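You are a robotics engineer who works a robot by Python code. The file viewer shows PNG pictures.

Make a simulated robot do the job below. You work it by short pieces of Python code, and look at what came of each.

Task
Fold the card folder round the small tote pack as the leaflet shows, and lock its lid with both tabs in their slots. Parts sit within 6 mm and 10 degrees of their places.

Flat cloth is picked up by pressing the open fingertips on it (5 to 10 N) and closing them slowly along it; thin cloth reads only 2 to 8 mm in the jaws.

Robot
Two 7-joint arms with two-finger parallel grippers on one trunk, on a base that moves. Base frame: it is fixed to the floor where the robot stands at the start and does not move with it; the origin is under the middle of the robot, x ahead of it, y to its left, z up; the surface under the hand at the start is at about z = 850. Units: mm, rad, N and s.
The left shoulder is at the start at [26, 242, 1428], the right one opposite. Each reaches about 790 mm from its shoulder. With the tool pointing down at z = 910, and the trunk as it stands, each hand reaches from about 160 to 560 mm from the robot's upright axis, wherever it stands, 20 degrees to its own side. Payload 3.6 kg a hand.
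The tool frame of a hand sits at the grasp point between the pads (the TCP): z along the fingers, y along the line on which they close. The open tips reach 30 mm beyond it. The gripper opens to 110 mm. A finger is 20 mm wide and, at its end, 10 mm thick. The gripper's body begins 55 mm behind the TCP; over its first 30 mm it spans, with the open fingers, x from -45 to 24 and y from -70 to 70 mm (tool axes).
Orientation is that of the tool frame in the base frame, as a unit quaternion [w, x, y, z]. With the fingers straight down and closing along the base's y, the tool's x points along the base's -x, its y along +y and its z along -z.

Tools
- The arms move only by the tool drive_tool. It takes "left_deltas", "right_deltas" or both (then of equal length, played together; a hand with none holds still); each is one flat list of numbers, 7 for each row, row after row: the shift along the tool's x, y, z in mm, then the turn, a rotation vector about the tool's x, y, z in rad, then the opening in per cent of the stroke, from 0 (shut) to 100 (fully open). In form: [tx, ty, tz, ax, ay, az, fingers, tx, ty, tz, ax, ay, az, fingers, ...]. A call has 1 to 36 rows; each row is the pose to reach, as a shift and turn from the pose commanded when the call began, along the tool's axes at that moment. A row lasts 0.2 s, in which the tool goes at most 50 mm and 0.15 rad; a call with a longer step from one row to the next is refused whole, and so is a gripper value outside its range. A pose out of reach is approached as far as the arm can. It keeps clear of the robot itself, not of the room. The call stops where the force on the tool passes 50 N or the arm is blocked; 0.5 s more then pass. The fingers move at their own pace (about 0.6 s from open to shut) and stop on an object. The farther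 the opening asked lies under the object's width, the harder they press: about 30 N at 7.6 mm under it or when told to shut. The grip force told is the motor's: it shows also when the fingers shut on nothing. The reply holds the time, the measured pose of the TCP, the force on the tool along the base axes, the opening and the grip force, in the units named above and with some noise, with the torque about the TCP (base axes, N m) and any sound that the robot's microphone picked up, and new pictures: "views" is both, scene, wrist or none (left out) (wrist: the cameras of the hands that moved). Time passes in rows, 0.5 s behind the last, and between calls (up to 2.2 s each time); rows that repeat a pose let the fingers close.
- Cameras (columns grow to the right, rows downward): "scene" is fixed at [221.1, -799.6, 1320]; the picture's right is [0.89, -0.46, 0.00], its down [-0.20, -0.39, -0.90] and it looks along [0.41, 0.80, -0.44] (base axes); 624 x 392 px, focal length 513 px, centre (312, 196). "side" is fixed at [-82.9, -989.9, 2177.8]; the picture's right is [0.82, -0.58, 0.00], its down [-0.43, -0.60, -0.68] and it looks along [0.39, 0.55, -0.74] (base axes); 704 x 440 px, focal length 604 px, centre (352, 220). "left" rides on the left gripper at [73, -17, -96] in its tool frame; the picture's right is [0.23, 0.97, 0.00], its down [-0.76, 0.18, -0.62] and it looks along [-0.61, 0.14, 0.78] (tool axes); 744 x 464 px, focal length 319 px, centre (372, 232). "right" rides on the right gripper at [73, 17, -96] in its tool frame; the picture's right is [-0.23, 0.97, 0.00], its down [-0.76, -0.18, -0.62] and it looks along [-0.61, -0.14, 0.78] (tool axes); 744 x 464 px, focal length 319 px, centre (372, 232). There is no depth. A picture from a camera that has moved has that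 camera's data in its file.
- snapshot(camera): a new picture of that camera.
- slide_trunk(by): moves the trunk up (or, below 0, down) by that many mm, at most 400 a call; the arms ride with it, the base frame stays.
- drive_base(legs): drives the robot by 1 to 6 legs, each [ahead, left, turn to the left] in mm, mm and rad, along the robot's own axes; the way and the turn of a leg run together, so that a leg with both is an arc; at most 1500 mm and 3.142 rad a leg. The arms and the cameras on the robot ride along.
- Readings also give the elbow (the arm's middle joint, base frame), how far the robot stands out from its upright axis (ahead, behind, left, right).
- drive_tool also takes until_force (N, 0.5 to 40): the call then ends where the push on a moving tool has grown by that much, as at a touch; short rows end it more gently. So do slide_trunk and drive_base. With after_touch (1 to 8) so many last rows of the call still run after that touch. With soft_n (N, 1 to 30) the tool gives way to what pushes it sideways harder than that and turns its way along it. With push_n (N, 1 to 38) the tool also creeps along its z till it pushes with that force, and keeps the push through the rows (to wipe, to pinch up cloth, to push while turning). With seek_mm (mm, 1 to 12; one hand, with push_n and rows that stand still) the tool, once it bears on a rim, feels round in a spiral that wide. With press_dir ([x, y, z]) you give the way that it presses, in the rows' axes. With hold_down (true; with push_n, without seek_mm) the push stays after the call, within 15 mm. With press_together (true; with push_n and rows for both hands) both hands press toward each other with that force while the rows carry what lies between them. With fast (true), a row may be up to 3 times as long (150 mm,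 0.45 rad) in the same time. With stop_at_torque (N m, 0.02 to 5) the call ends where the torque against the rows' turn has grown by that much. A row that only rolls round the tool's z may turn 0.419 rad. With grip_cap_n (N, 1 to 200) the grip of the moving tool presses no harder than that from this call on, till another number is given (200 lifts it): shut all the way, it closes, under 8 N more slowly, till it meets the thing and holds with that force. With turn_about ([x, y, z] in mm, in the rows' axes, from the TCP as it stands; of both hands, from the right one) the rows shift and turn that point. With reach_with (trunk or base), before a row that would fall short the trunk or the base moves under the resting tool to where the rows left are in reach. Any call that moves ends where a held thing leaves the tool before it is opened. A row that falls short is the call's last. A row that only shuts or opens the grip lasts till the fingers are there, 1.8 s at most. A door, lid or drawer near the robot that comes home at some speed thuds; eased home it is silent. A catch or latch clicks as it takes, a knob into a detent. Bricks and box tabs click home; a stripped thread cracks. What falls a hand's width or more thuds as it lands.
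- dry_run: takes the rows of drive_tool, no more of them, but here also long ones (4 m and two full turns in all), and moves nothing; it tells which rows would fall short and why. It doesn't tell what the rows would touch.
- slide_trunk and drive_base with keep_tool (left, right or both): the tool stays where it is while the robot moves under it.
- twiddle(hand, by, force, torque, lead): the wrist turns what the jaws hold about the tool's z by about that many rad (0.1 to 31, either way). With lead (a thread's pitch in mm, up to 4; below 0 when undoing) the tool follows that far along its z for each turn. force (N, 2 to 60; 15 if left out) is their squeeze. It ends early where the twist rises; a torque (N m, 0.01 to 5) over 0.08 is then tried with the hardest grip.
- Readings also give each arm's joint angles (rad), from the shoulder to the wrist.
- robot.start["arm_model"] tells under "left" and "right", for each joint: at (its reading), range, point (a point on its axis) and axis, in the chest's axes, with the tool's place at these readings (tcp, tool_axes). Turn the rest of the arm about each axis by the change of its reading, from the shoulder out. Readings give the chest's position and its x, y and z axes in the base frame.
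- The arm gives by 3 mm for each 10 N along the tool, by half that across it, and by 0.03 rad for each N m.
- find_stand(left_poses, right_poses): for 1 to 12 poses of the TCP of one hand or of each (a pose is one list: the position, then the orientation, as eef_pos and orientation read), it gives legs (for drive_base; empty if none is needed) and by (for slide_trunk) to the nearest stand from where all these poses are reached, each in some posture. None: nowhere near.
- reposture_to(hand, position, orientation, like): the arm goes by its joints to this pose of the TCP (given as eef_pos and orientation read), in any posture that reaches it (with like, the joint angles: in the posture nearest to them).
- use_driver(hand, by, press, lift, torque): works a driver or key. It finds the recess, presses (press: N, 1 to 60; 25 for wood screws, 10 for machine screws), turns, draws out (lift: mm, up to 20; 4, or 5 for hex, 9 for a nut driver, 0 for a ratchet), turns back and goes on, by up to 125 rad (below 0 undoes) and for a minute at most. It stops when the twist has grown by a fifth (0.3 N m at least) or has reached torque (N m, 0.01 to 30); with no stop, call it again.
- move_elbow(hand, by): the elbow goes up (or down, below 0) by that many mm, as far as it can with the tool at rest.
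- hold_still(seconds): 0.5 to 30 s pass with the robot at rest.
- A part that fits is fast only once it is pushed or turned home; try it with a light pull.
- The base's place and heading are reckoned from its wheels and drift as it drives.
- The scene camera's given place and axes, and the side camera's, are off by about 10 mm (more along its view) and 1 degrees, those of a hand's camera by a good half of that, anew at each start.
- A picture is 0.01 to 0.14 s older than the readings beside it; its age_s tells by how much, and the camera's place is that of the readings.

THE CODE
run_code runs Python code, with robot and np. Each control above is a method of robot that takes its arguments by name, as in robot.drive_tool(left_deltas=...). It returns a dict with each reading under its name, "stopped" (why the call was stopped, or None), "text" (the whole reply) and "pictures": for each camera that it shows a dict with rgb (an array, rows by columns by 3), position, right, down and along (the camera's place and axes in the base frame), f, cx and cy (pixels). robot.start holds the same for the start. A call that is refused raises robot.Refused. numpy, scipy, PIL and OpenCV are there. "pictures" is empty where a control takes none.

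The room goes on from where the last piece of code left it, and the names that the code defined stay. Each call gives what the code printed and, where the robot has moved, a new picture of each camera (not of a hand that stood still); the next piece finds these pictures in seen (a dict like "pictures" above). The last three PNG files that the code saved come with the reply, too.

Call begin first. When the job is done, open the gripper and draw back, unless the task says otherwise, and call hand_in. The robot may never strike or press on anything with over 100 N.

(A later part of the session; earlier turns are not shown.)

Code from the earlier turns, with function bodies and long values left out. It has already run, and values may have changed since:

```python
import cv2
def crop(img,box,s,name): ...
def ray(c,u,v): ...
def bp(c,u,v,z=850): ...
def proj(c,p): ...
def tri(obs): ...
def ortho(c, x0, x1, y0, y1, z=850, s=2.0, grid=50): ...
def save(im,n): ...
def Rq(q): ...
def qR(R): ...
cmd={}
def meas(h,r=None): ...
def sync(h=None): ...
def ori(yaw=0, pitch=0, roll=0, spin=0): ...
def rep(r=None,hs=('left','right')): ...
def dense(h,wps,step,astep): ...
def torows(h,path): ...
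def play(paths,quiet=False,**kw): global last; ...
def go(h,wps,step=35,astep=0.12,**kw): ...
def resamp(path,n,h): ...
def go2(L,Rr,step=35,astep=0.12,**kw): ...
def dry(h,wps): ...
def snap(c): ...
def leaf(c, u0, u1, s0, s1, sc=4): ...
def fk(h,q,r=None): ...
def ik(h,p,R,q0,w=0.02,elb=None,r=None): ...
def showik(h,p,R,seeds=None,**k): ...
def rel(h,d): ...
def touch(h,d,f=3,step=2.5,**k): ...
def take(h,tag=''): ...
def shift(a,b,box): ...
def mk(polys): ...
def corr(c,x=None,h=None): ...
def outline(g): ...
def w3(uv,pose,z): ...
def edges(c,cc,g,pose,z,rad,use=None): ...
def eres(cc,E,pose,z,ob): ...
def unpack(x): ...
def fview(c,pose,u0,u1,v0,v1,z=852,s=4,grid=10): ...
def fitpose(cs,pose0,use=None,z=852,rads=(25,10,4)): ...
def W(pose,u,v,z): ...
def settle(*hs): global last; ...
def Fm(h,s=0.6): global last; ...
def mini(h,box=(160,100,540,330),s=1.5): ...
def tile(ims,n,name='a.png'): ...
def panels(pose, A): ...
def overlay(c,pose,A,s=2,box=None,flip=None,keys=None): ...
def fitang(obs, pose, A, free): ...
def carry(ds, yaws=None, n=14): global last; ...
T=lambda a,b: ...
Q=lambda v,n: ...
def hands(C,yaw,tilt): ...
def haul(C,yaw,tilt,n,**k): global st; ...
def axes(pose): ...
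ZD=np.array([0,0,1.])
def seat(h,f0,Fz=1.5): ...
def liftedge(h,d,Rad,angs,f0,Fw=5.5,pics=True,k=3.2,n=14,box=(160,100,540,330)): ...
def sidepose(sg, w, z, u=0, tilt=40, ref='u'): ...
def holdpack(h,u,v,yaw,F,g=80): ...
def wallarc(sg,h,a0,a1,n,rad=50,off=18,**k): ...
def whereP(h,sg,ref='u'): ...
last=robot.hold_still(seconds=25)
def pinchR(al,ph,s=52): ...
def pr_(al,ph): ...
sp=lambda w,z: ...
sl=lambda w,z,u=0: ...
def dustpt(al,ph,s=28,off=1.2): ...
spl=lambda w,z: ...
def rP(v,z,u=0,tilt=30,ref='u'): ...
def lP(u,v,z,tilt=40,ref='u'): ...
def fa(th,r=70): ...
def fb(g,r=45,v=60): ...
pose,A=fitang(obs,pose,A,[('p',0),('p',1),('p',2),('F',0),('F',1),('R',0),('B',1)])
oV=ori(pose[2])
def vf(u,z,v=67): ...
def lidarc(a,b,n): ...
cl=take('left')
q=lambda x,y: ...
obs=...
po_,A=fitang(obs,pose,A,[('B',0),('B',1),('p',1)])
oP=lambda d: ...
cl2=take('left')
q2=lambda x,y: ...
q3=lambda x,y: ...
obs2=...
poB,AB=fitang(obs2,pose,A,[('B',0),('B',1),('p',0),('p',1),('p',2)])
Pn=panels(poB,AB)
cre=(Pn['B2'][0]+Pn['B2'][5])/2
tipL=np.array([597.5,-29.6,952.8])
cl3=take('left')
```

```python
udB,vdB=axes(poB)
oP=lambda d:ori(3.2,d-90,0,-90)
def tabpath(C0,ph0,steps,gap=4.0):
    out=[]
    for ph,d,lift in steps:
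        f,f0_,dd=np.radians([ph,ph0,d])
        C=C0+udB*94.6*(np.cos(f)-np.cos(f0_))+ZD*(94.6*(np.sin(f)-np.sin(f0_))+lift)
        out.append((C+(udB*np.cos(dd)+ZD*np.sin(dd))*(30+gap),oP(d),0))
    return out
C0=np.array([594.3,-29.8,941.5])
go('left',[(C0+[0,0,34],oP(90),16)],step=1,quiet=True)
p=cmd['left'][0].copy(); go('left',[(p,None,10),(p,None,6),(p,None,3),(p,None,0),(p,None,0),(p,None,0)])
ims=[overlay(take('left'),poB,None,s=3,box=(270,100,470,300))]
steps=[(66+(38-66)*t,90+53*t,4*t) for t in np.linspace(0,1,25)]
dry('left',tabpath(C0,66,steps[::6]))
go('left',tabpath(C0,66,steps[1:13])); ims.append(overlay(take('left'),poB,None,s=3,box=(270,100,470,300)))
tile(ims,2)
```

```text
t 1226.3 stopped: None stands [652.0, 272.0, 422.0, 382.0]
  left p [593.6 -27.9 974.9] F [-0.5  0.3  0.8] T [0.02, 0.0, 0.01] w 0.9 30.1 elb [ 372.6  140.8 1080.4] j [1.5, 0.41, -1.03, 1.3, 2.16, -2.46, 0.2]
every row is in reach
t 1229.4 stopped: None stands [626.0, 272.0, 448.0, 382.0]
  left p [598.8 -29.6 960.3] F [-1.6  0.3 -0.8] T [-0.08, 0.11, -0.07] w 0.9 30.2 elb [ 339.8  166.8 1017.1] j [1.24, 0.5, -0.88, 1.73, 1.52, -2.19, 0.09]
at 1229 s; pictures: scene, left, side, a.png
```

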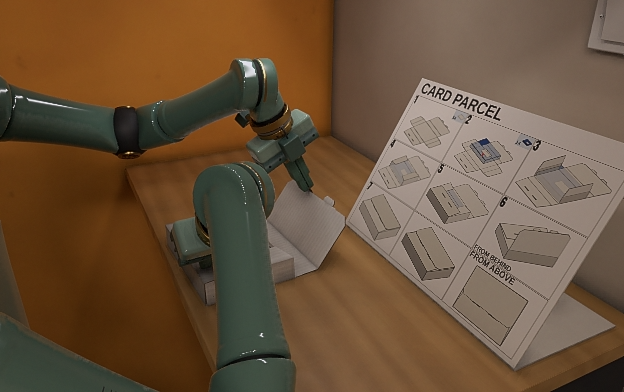

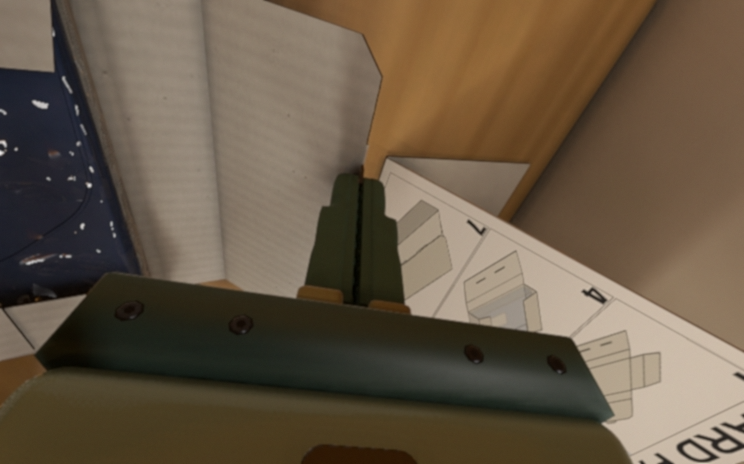

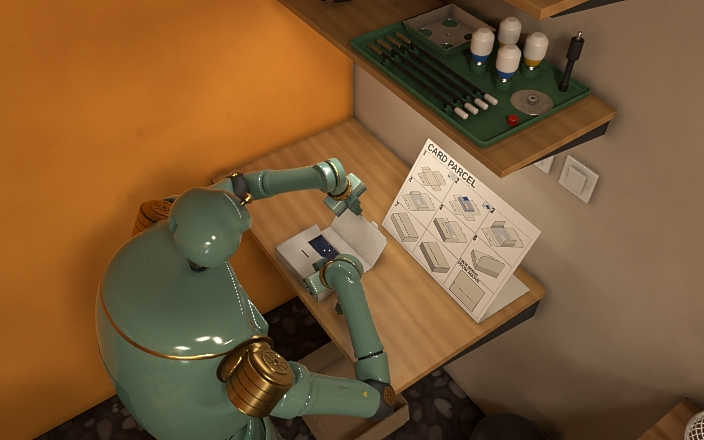

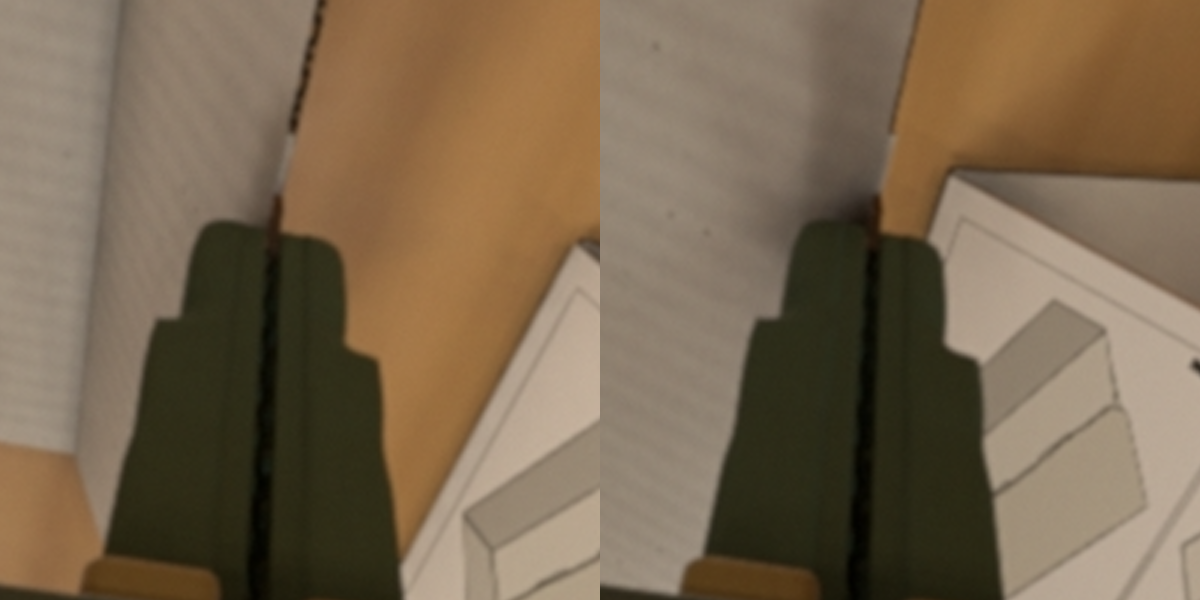

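```python
go('left',tabpath(C0,66,steps[13:20])); ims=[overlay(take('left'),poB,None,s=3,box=(270,100,470,300))]
go('left',tabpath(C0,66,steps[20:])); ims.append(overlay(take('left'),poB,None,s=3,box=(270,100,470,300)))
tile(ims,2)
if np.linalg.norm(last['left_wrist_force'])<8:
    for i in range(2): print(Fm('left',20),last['left_wrist_torque'])
```

```text
t 1231.2 stopped: None stands [629.0, 272.0, 462.0, 382.0]
  left p [600.2 -29.4 947.4] F [-1.7 -1.   0.5] T [0.02, 0.08, 0.05] w 0.9 29.8 elb [315.7 184.1 987.7] j [1.1, 0.56, -0.9, 1.9, 1.1, -1.94, 0.01]
t 1232.4 stopped: None stands [634.0, 272.0, 472.0, 382.0]
  left p [602.1 -29.8 937.6] F [-3.5 -1.1  0.1] T [0.03, 0.1, 0.03] w 0.9 30.2 elb [298.2 194.8 973. ] j [1.02, 0.6, -0.95, 1.96, 0.77, -1.74, 0.0]
[-0.8 -0.7 -0.2] [-0.02, 0.07, -0.06]
[ 0.3 -1.1 -0.6] [-0.05, 0.02, -0.02]
at 1272 s; pictures: scene, left, side, a.png
```

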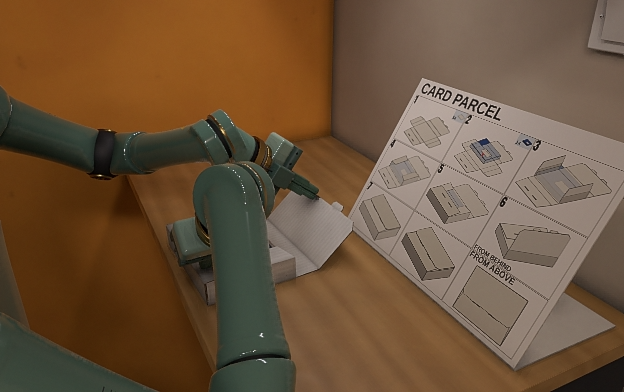

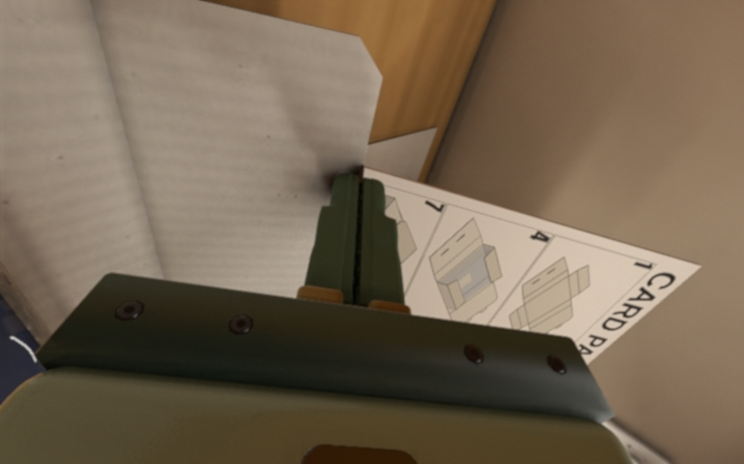

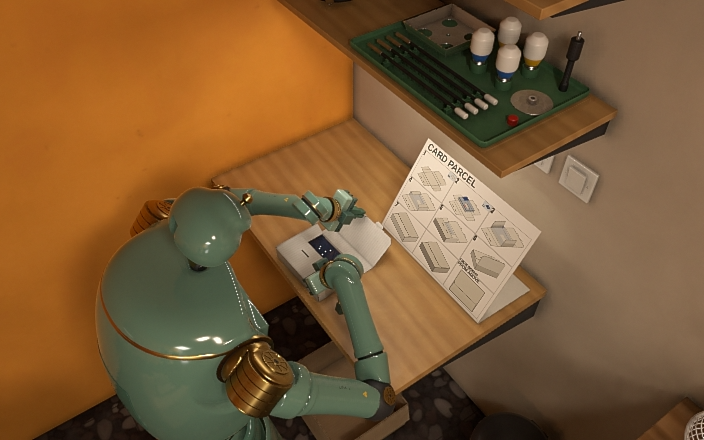

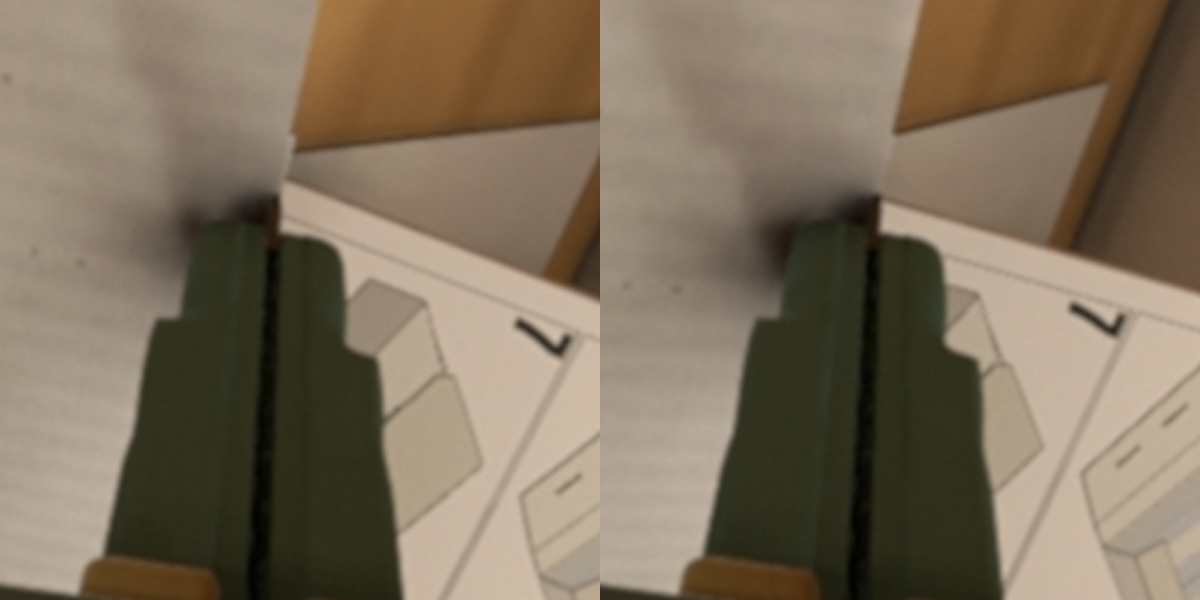

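```python
go('left',tabpath(C0,66,steps[23:17:-1]),quiet=True)
p,R=cmd['left']; zt=R.apply([0,0,1])
go('left',[(p,R,5),(p,R,9),(p,R,12),(p-zt*12,R,14),(p-zt*50,R,18)],step=5,quiet=True)
go('left',[(np.array([585,20,995.]),oP(90),100)],step=15); settle('left')
cl=take('left')
go('left',[(np.array([560,-50,985.]),ori(3.2,5),100)],step=15,quiet=True); settle('left')
cl2=take('left'); AB['B']=[3,52,80]
save(overlay(cl,poB,AB,s=4,box=(250,80,520,330),keys=['B']),'a.png'); save(overlay(cl2,poB,AB,s=3,box=(150,0,600,270),keys=['B']),'b.png')
```

```text
t 1279.7 stopped: None stands [656.0, 272.0, 461.0, 382.0]
  left p [584.4  20.5 994.5] F [ 0.1 -0.1 -0.1] T [0.0, 0.0, -0.01] w 109.6 0.1 elb [ 359.3  179.4 1096.6] j [1.54, 0.55, -1.05, 1.37, 2.26, -2.48, 0.18]
at 1284 s; pictures: scene, left, side, a.png, b.png
```

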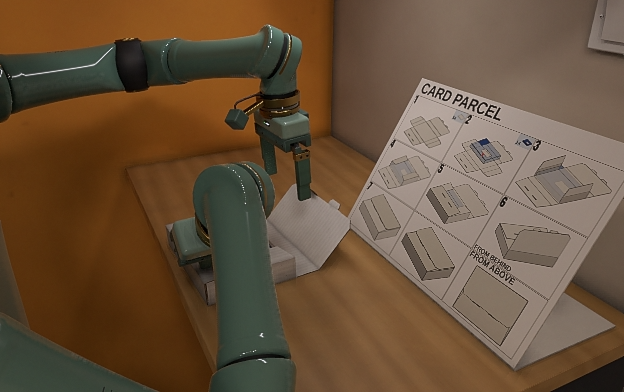

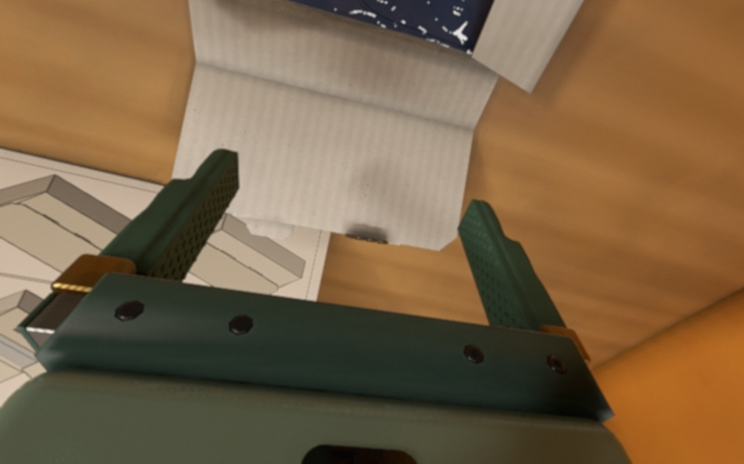

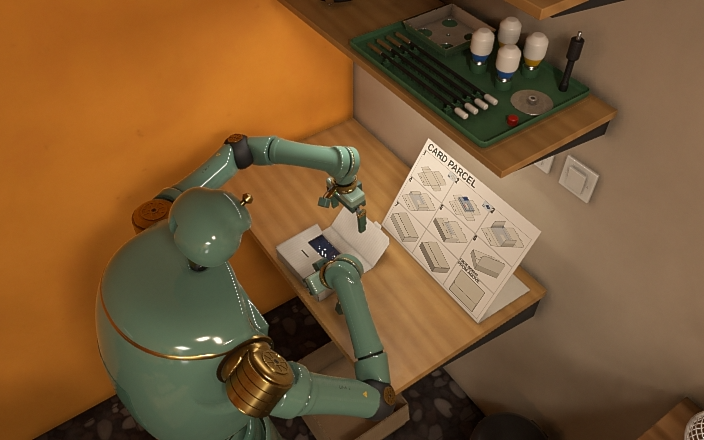

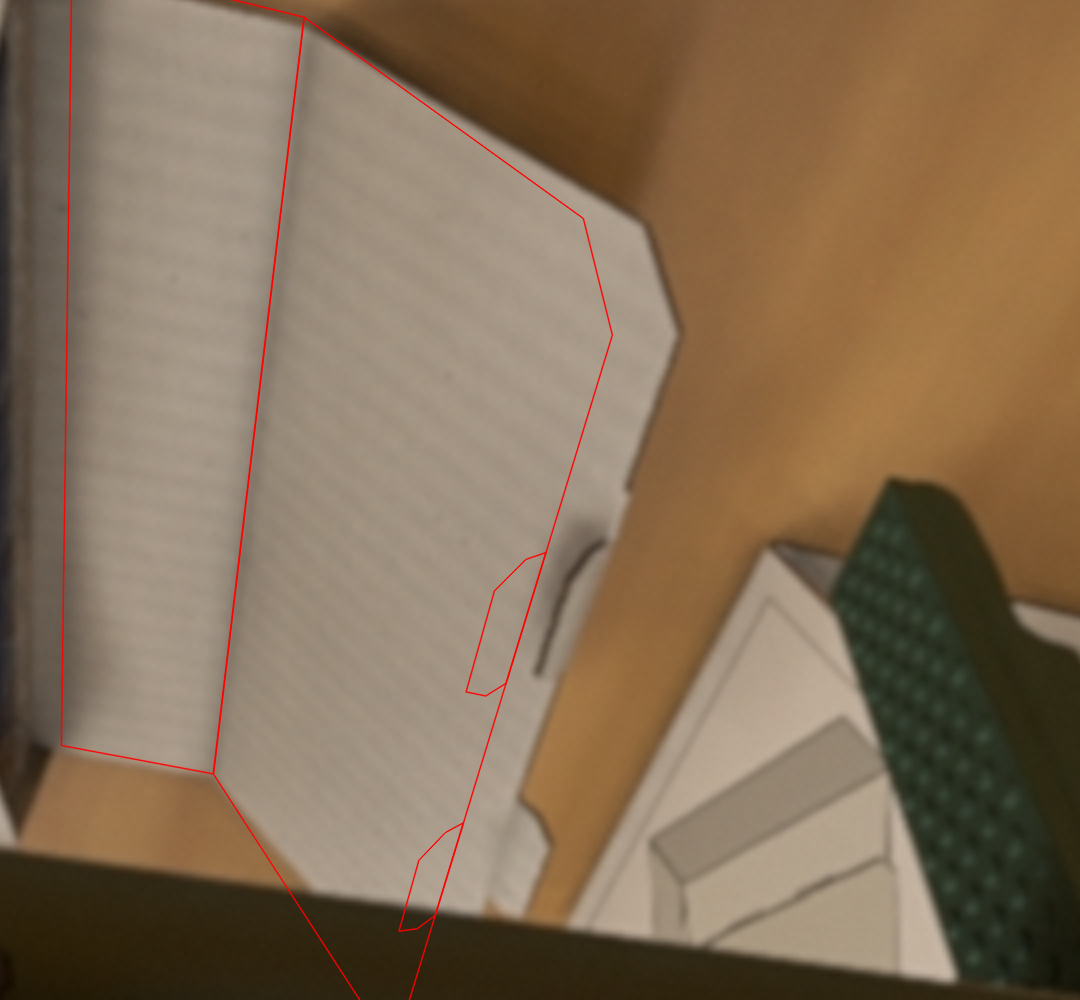

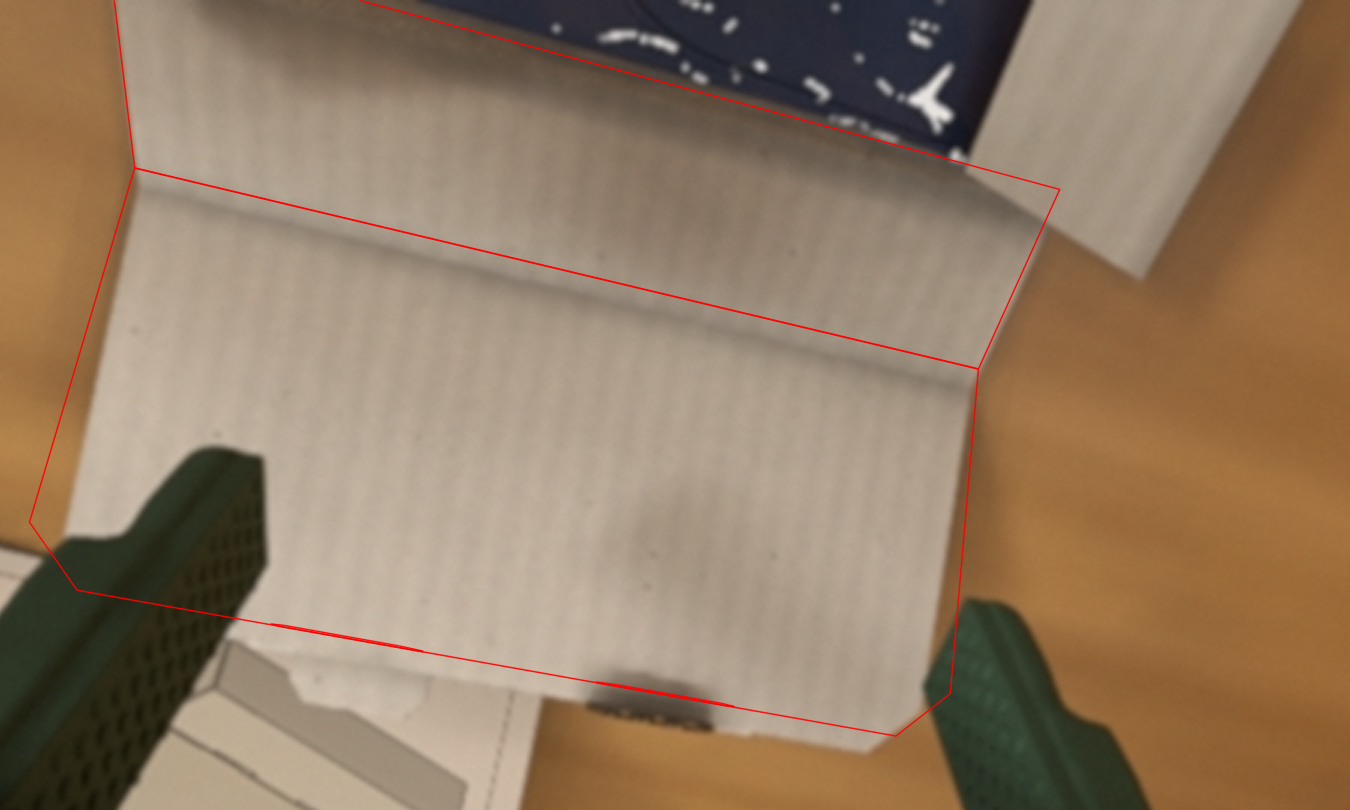

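```python
import inspect
cs=robot.snapshot(camera='scene')['pictures']['scene']; cd=robot.snapshot(camera='side')['pictures']['side']
cl_=take('left'); cr_=take('right')
save(cv2.resize(cs['rgb'],None,fx=2,fy=2,interpolation=cv2.INTER_CUBIC),'a.png')
save(np.vstack([cl_['rgb'][::-1,::-1],cr_['rgb'][::-1,::-1]]),'b.png')
save(np.vstack([overlay(cl,poB,AB,s=1.5,flip=True,keys=['B']),overlay(cl2,poB,AB,s=1.5,flip=True,keys=['B'])]),'c.png')
```

```text
at 1284 s; pictures: a.png, b.png, c.png
```

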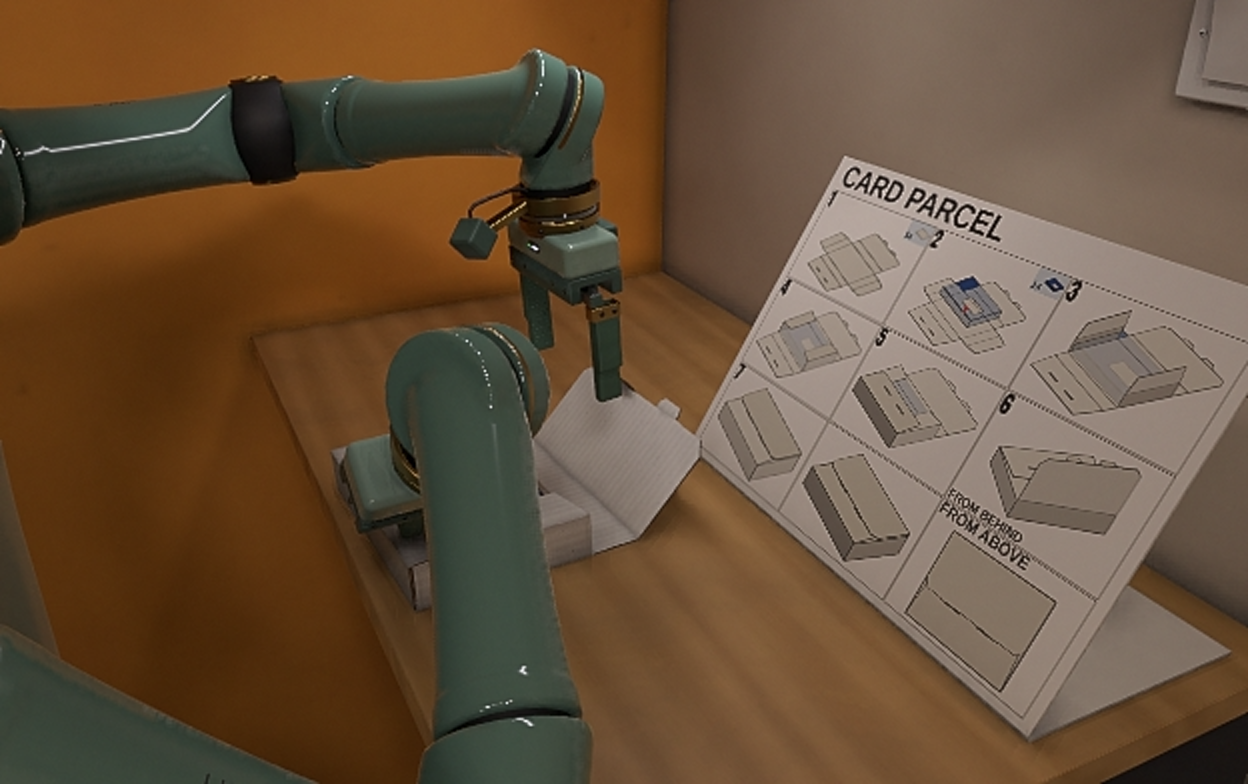

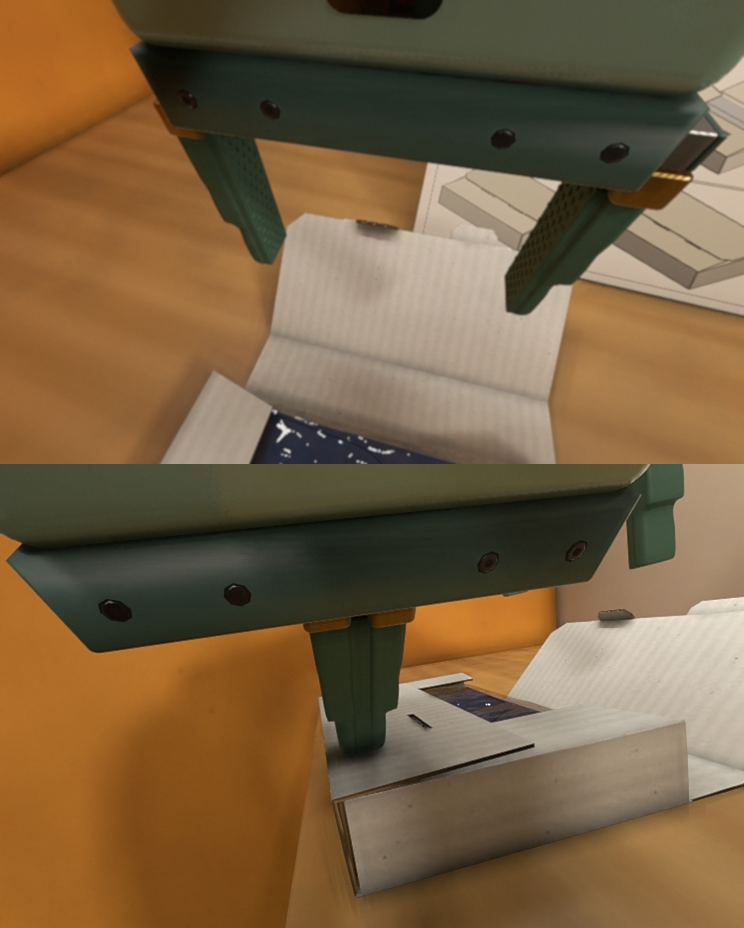

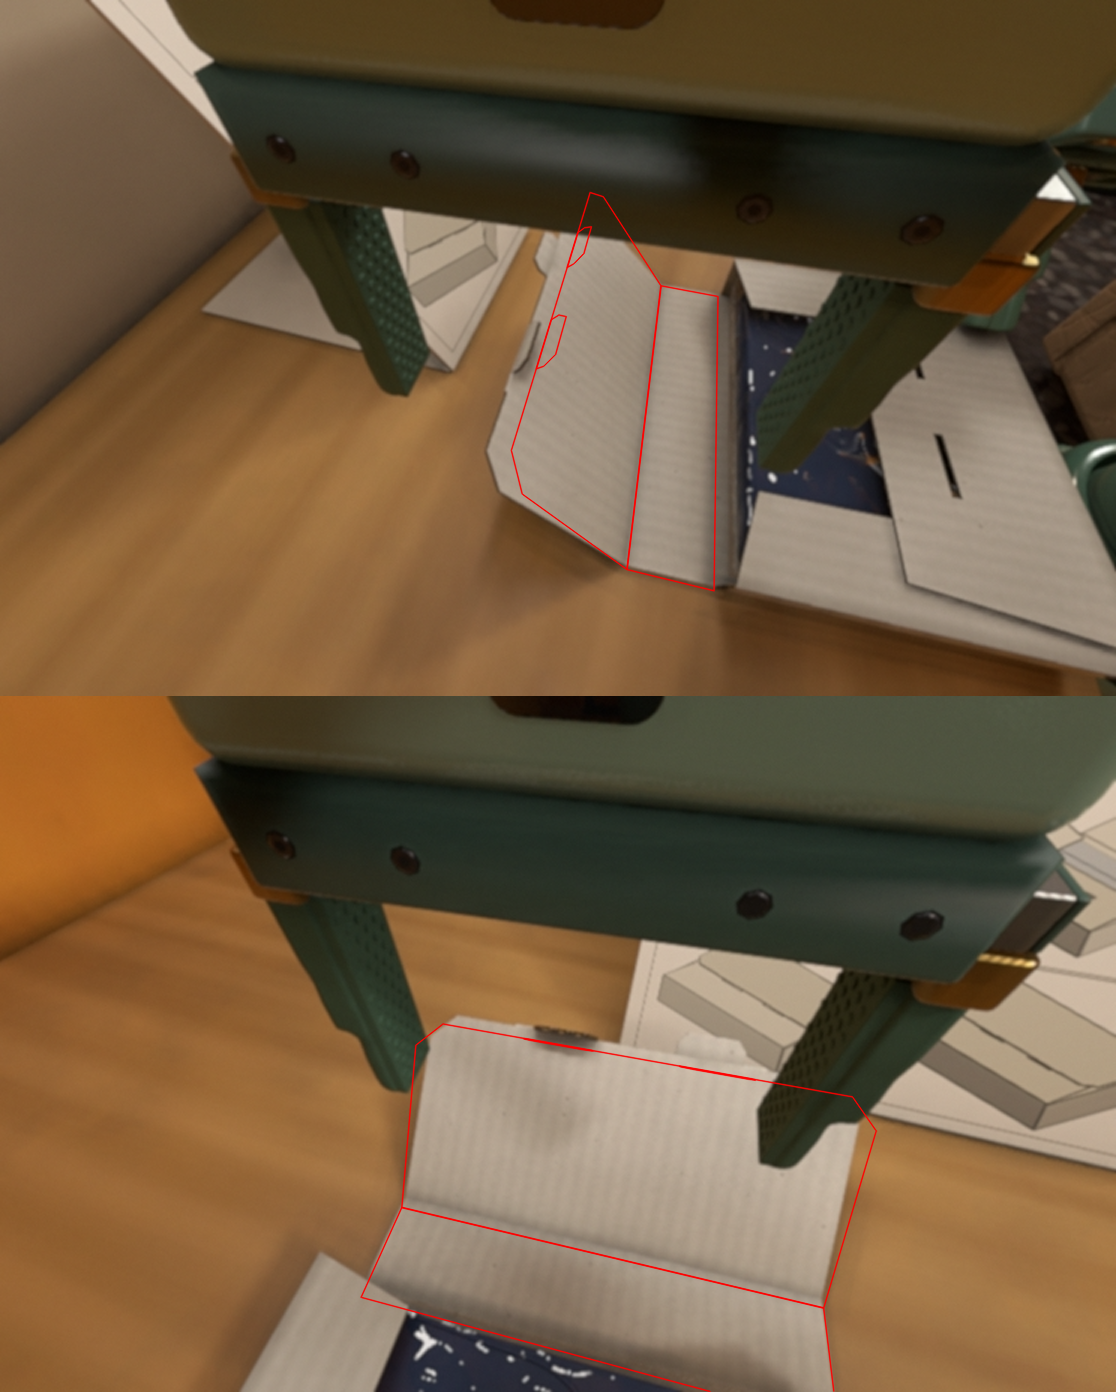

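```python
print(oV.as_matrix().round(2))
cc=corr(cl2); print('cam',cc['position'])
T=panels(poB,{**AB,'B':[1,47,80]})['B2']; d=cc['position']-T[0]; print('view elev angle from tab', np.degrees(np.arctan2(d[2],d@udB)))
r=dry('left',[vf(155,115),vf(190,110),vf(190,48)]+lidarc(42,112,8))
```

```text
[[-1.  -0.1  0. ]
 [-0.1  1.   0. ]
 [-0.   0.  -1. ]]
cam [ 471.3  -66.6 1080.5]
view elev angle from tab 133.4448595919087
every row is in reach
at 1284 s; pictures: scene, side
```

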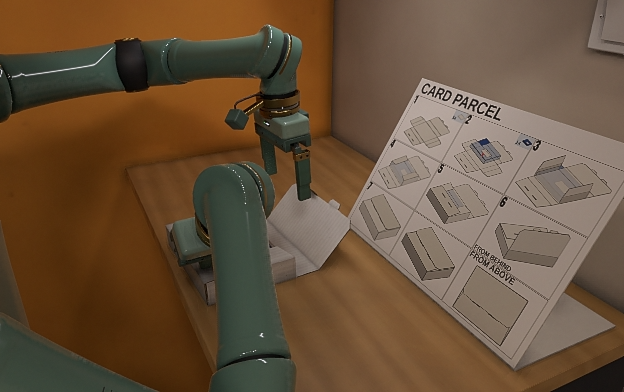

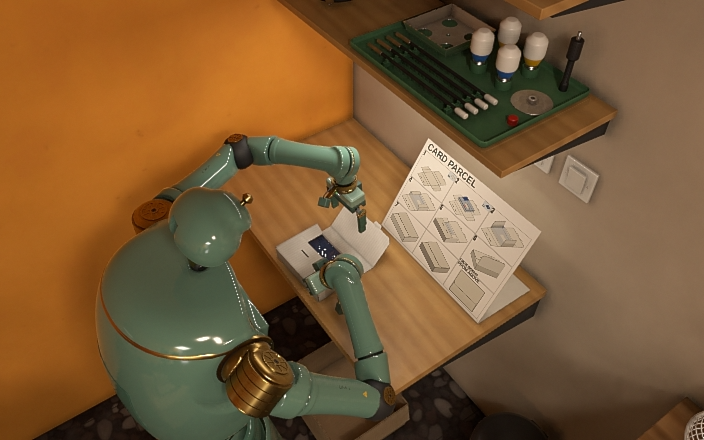

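```python
go('left',[vf(150,118),vf(191,110)],quiet=True)
go('left',[vf(191,50)],step=15,until_force=4)
ims=[mini('left'),mini('right',box=(364,50,744,280))]
if last['stopped'] is None:
    go('left',lidarc(42,112,14),step=8,until_force=6)
    ims+=[mini('left'),mini('right',box=(364,50,744,280))]
tile(ims,2)
```

```text
t 1288.0 stopped: None stands [700.0, 272.0, 406.0, 382.0]
  left p [641.6   5.  930.3] F [ 0.3  0.  -0.9] T [-0.02, 0.0, 0.0] w 0.0 23.1 elb [ 383.4  131.6 1107.8] j [1.62, 0.39, -1.34, 0.96, 2.03, -2.01, 1.26]
t 1293.5 stopped: None stands [593.0, 272.0, 487.0, 382.0]
  left p [537.3  -1.1 954.8] F [0.9 1.4 0.6] T [0.02, -0.02, 0.01] w 0.0 23.4 elb [ 340.9  210.7 1118.4] j [1.64, 0.68, -1.4, 1.64, 2.19, -2.07, 1.68]
at 1294 s; pictures: scene, left, side, a.png
```

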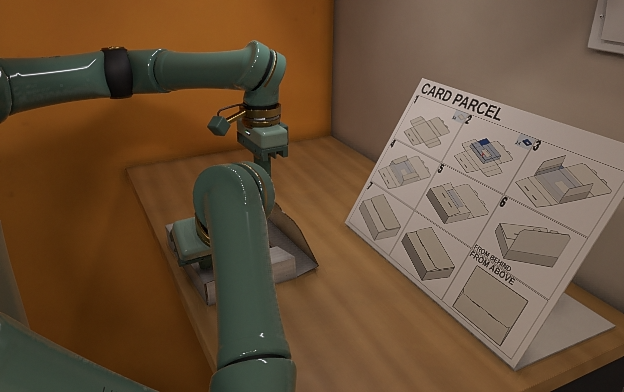

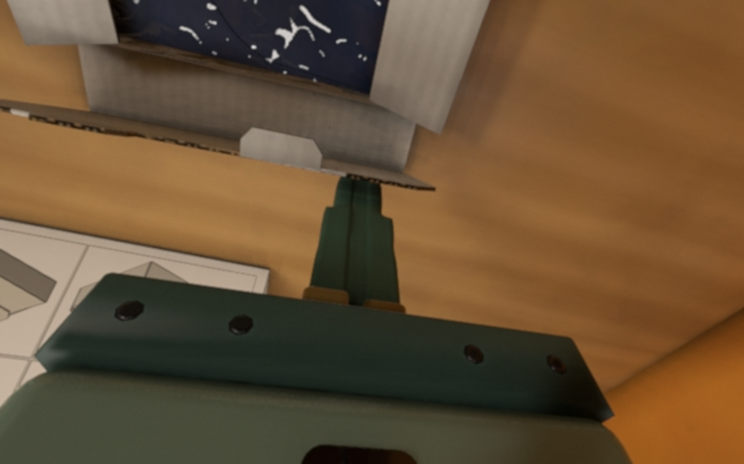

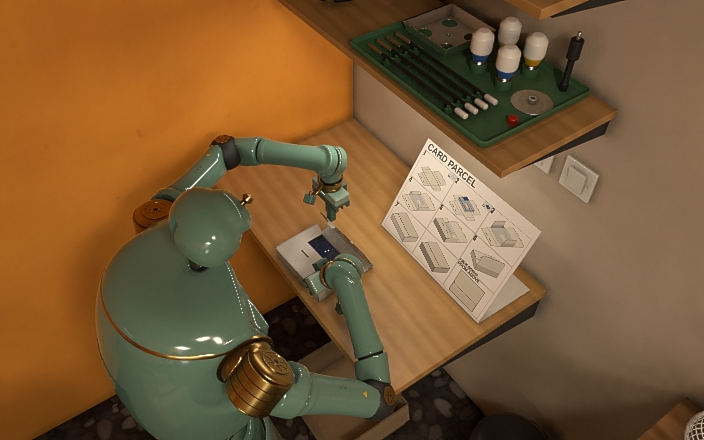

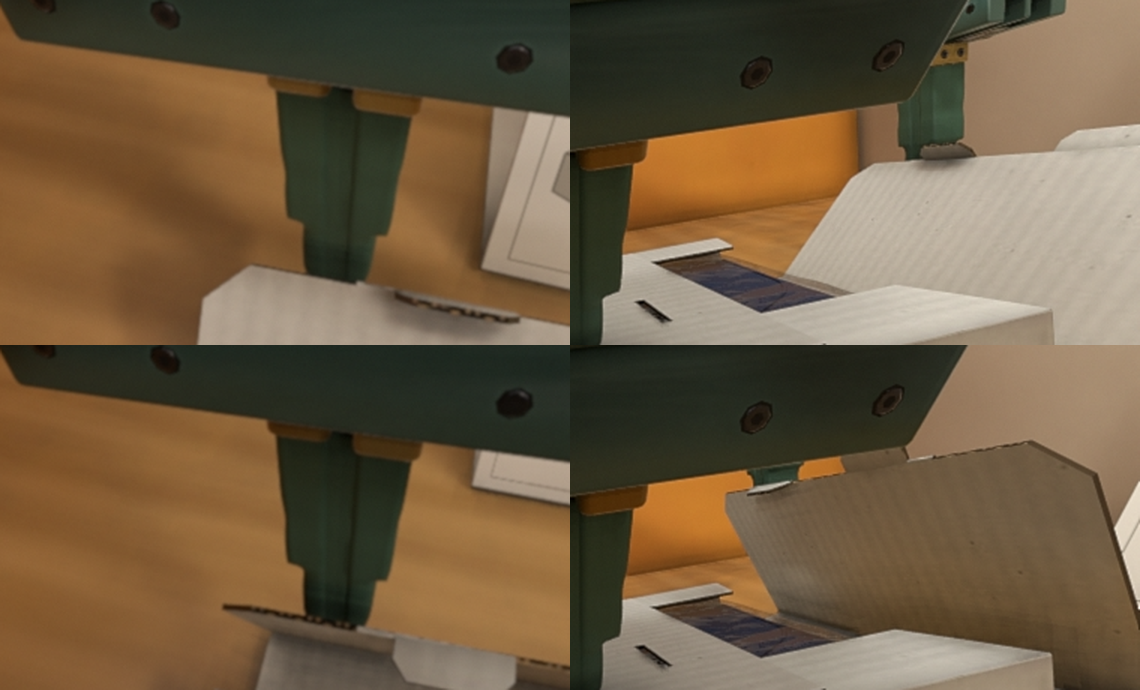

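```python
go('left',lidarc(110,92,5)+[vf(135,76),vf(158,72),vf(165,72),vf(165,118)],step=14,quiet=True)
go('left',[(np.array([560,-75,1010.]),ori(3.2,5),100)],quiet=True)
robot.hold_still(seconds=1.0)
c1=take('left'); c3=take('right')
go('left',[(np.array([594,-40,1020.]),ori(3.2,0),100),(np.array([596,-60,1020.]),oP(90),100)])
c2=take('left')
AB2={**AB,'B':[1,67,0]}
save(np.vstack([overlay(c1,poB,AB2,s=1.5,flip=True,keys=['B']),overlay(c2,poB,AB2,s=1.5,flip=True,keys=['B'])]),'a.png')
save(overlay(c3,poB,AB2,s=1.5,flip=True,keys=['B']),'b.png')
```

```text
t 1302.6 stopped: None stands [668.0, 272.0, 399.0, 382.0]
  left p [ 595.7  -60.4 1019.9] F [ 0.5 -0.6  0.4] T [-0.01, 0.01, 0.0] w 109.9 0.0 elb [ 388.6  115.4 1113.9] j [1.63, 0.34, -1.09, 1.23, 2.29, -2.52, 0.29]
at 1303 s; pictures: scene, left, side, a.png, b.png
```

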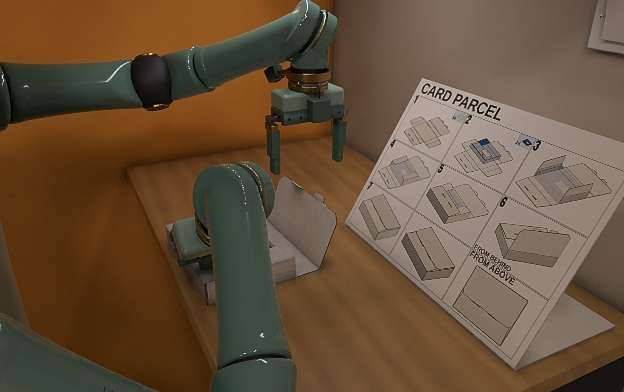

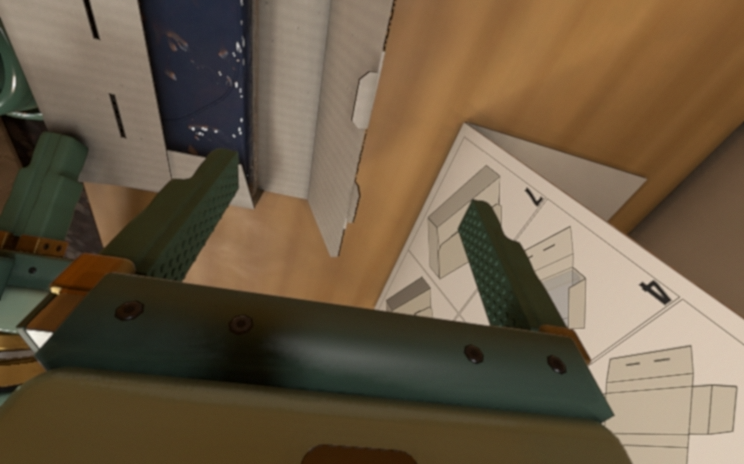

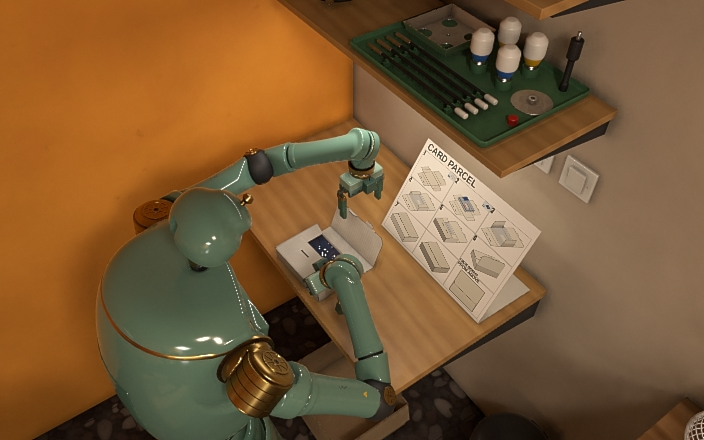

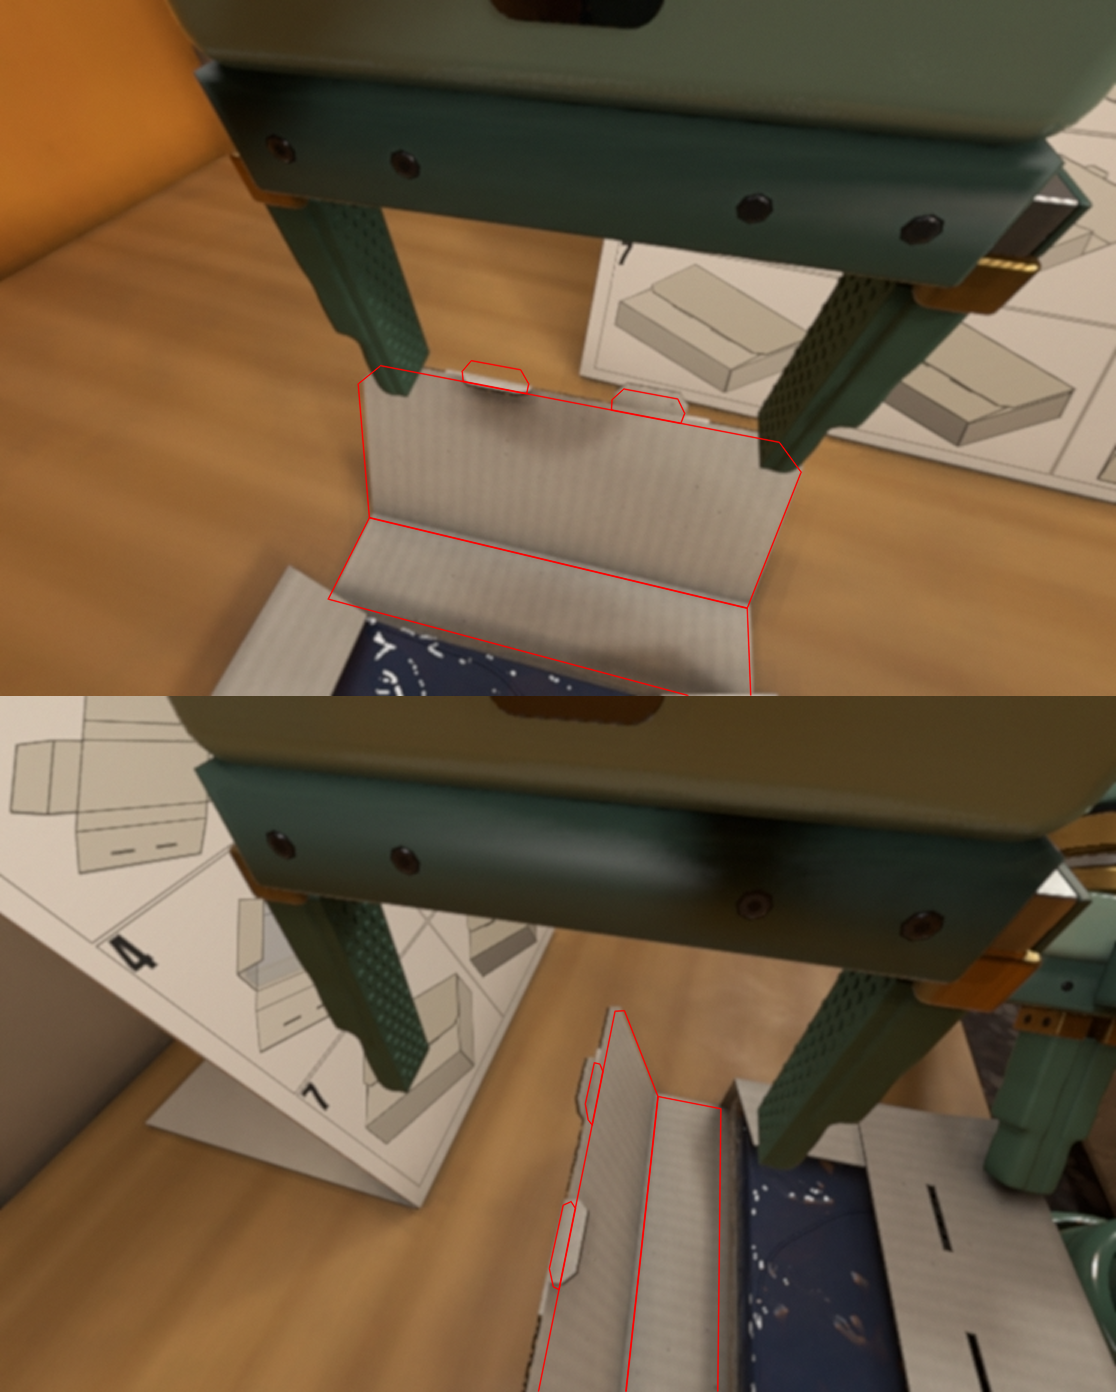

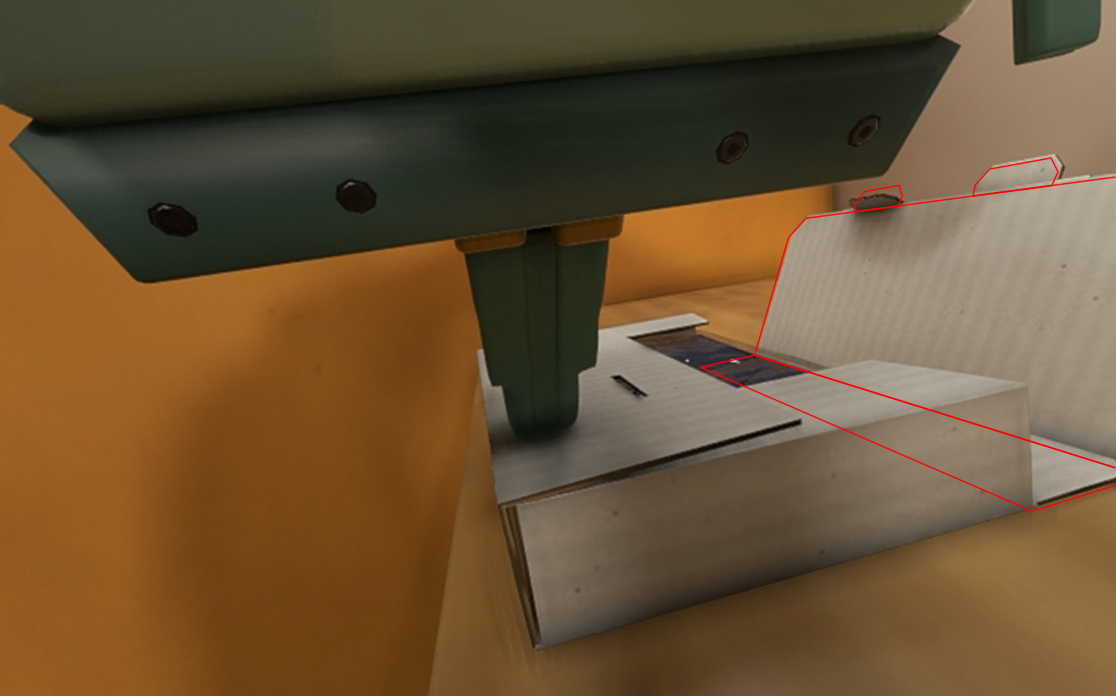

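```python
AB2={**AB,'B':[0.3,66,0]}
print(panels(poB,AB2)['B2_1'].round(1))
AB3={**AB,'B':[0.3,66,78]}
def ov2(c,box,s=6):
    a=overlay(c,poB,AB3,s=s,box=box,flip=True,keys=['B1','B2'])
    return a
def boxat(c,P_,w=60,h=45):
    u,v=proj(corr(c),P_); u=int(np.clip(u,w,744-w)); v=int(np.clip(v,h,464-h)); return (u-w,v-h,u+w,v+h)
Pl=panels(poB,AB2)['B2'].mean(0); Pr=panels(poB,AB2)['B2_1'].mean(0)
tile([overlay(c,poB,AB3,s=4,box=boxat(c,Pl,45,35),flip=True,keys=['B1','B2']) for c in (c1,c2,c3)]+[overlay(c,poB,AB2,s=4,box=boxat(c,Pr,45,35),flip=True,keys=['B1','B2']) for c in (c1,c2,c3)],3)
C0r=np.array([598.3,-95,941.5])
r=dry('left',[(C0r+[0,0,60],oP(90),16)]+tabpath(C0r,66,steps)[::3])
```

```text
[[ 599.3 -110.5  937.8]
 [ 601.3 -110.9  942.4]
 [ 603.4 -106.8  947.9]
 [ 602.   -84.8  947.9]
 [ 599.3  -81.   942.4]
 [ 597.4  -81.6  937.8]]
every row is in reach
at 1303 s; pictures: scene, side, a.png
```

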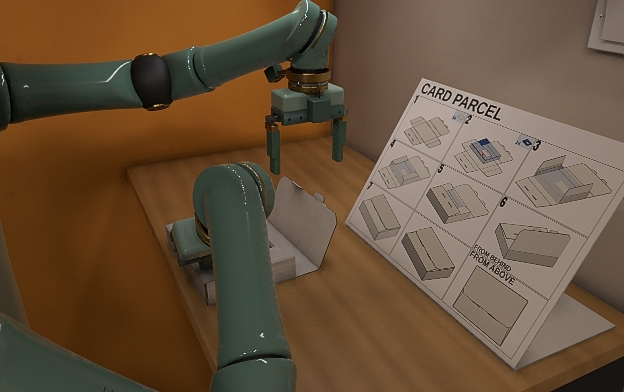

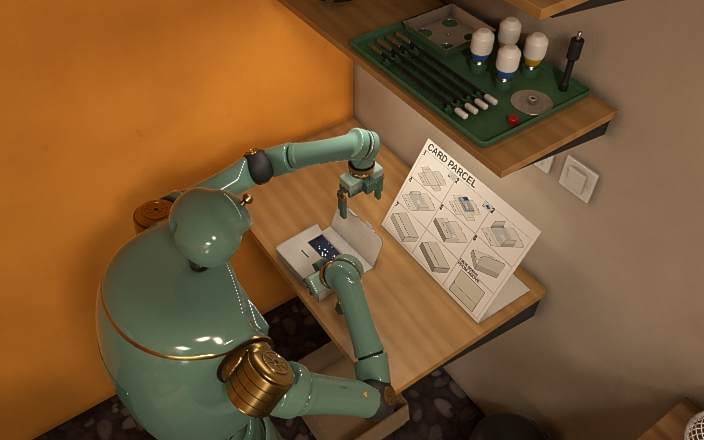

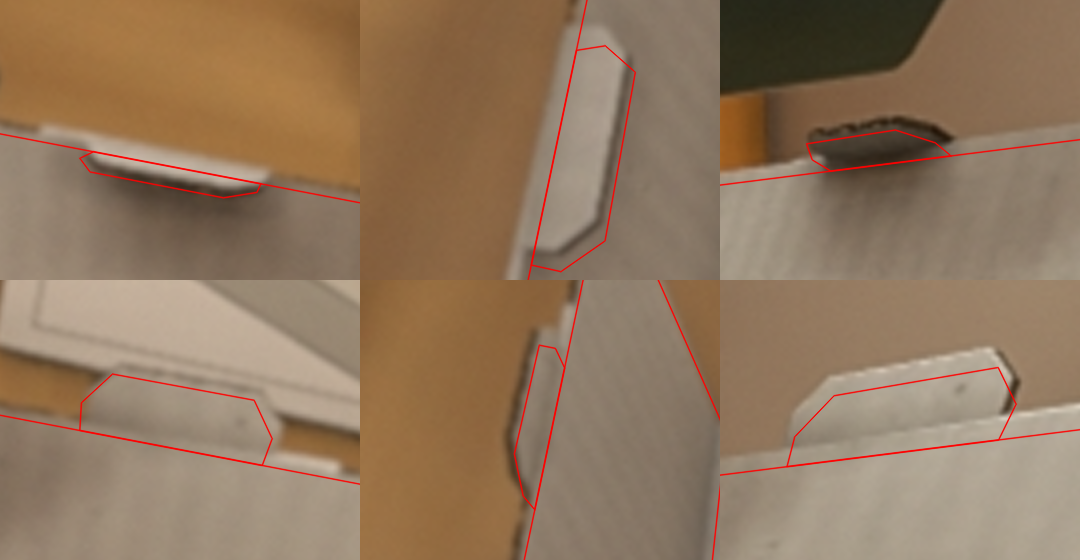

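```python
C0r=np.array([599.0,-96,941.3])
go('left',[(C0r+[1.5,0,62],oP(90),16)],quiet=True)
go('left',[(C0r+[1.5,0,34],oP(90),16)],step=5,until_force=3)
cR=take('right'); cL=take('left')
tile([overlay(cL,poB,None,s=5,box=boxat(cL,C0r,60,45),flip=True),overlay(cR,poB,None,s=5,box=boxat(cR,C0r,60,45),flip=True)],2)
```

```text
t 1305.3 stopped: None stands [658.0, 272.0, 370.0, 382.0]
  left p [600.  -96.2 976.1] F [0.8 0.7 0.4] T [0.01, -0.01, 0.02] w 17.7 0.0 elb [ 389.9   85.5 1088.4] j [1.53, 0.24, -1.06, 1.18, 2.1, -2.41, 0.22]
at 1305 s; pictures: scene, left, side, a.png
```

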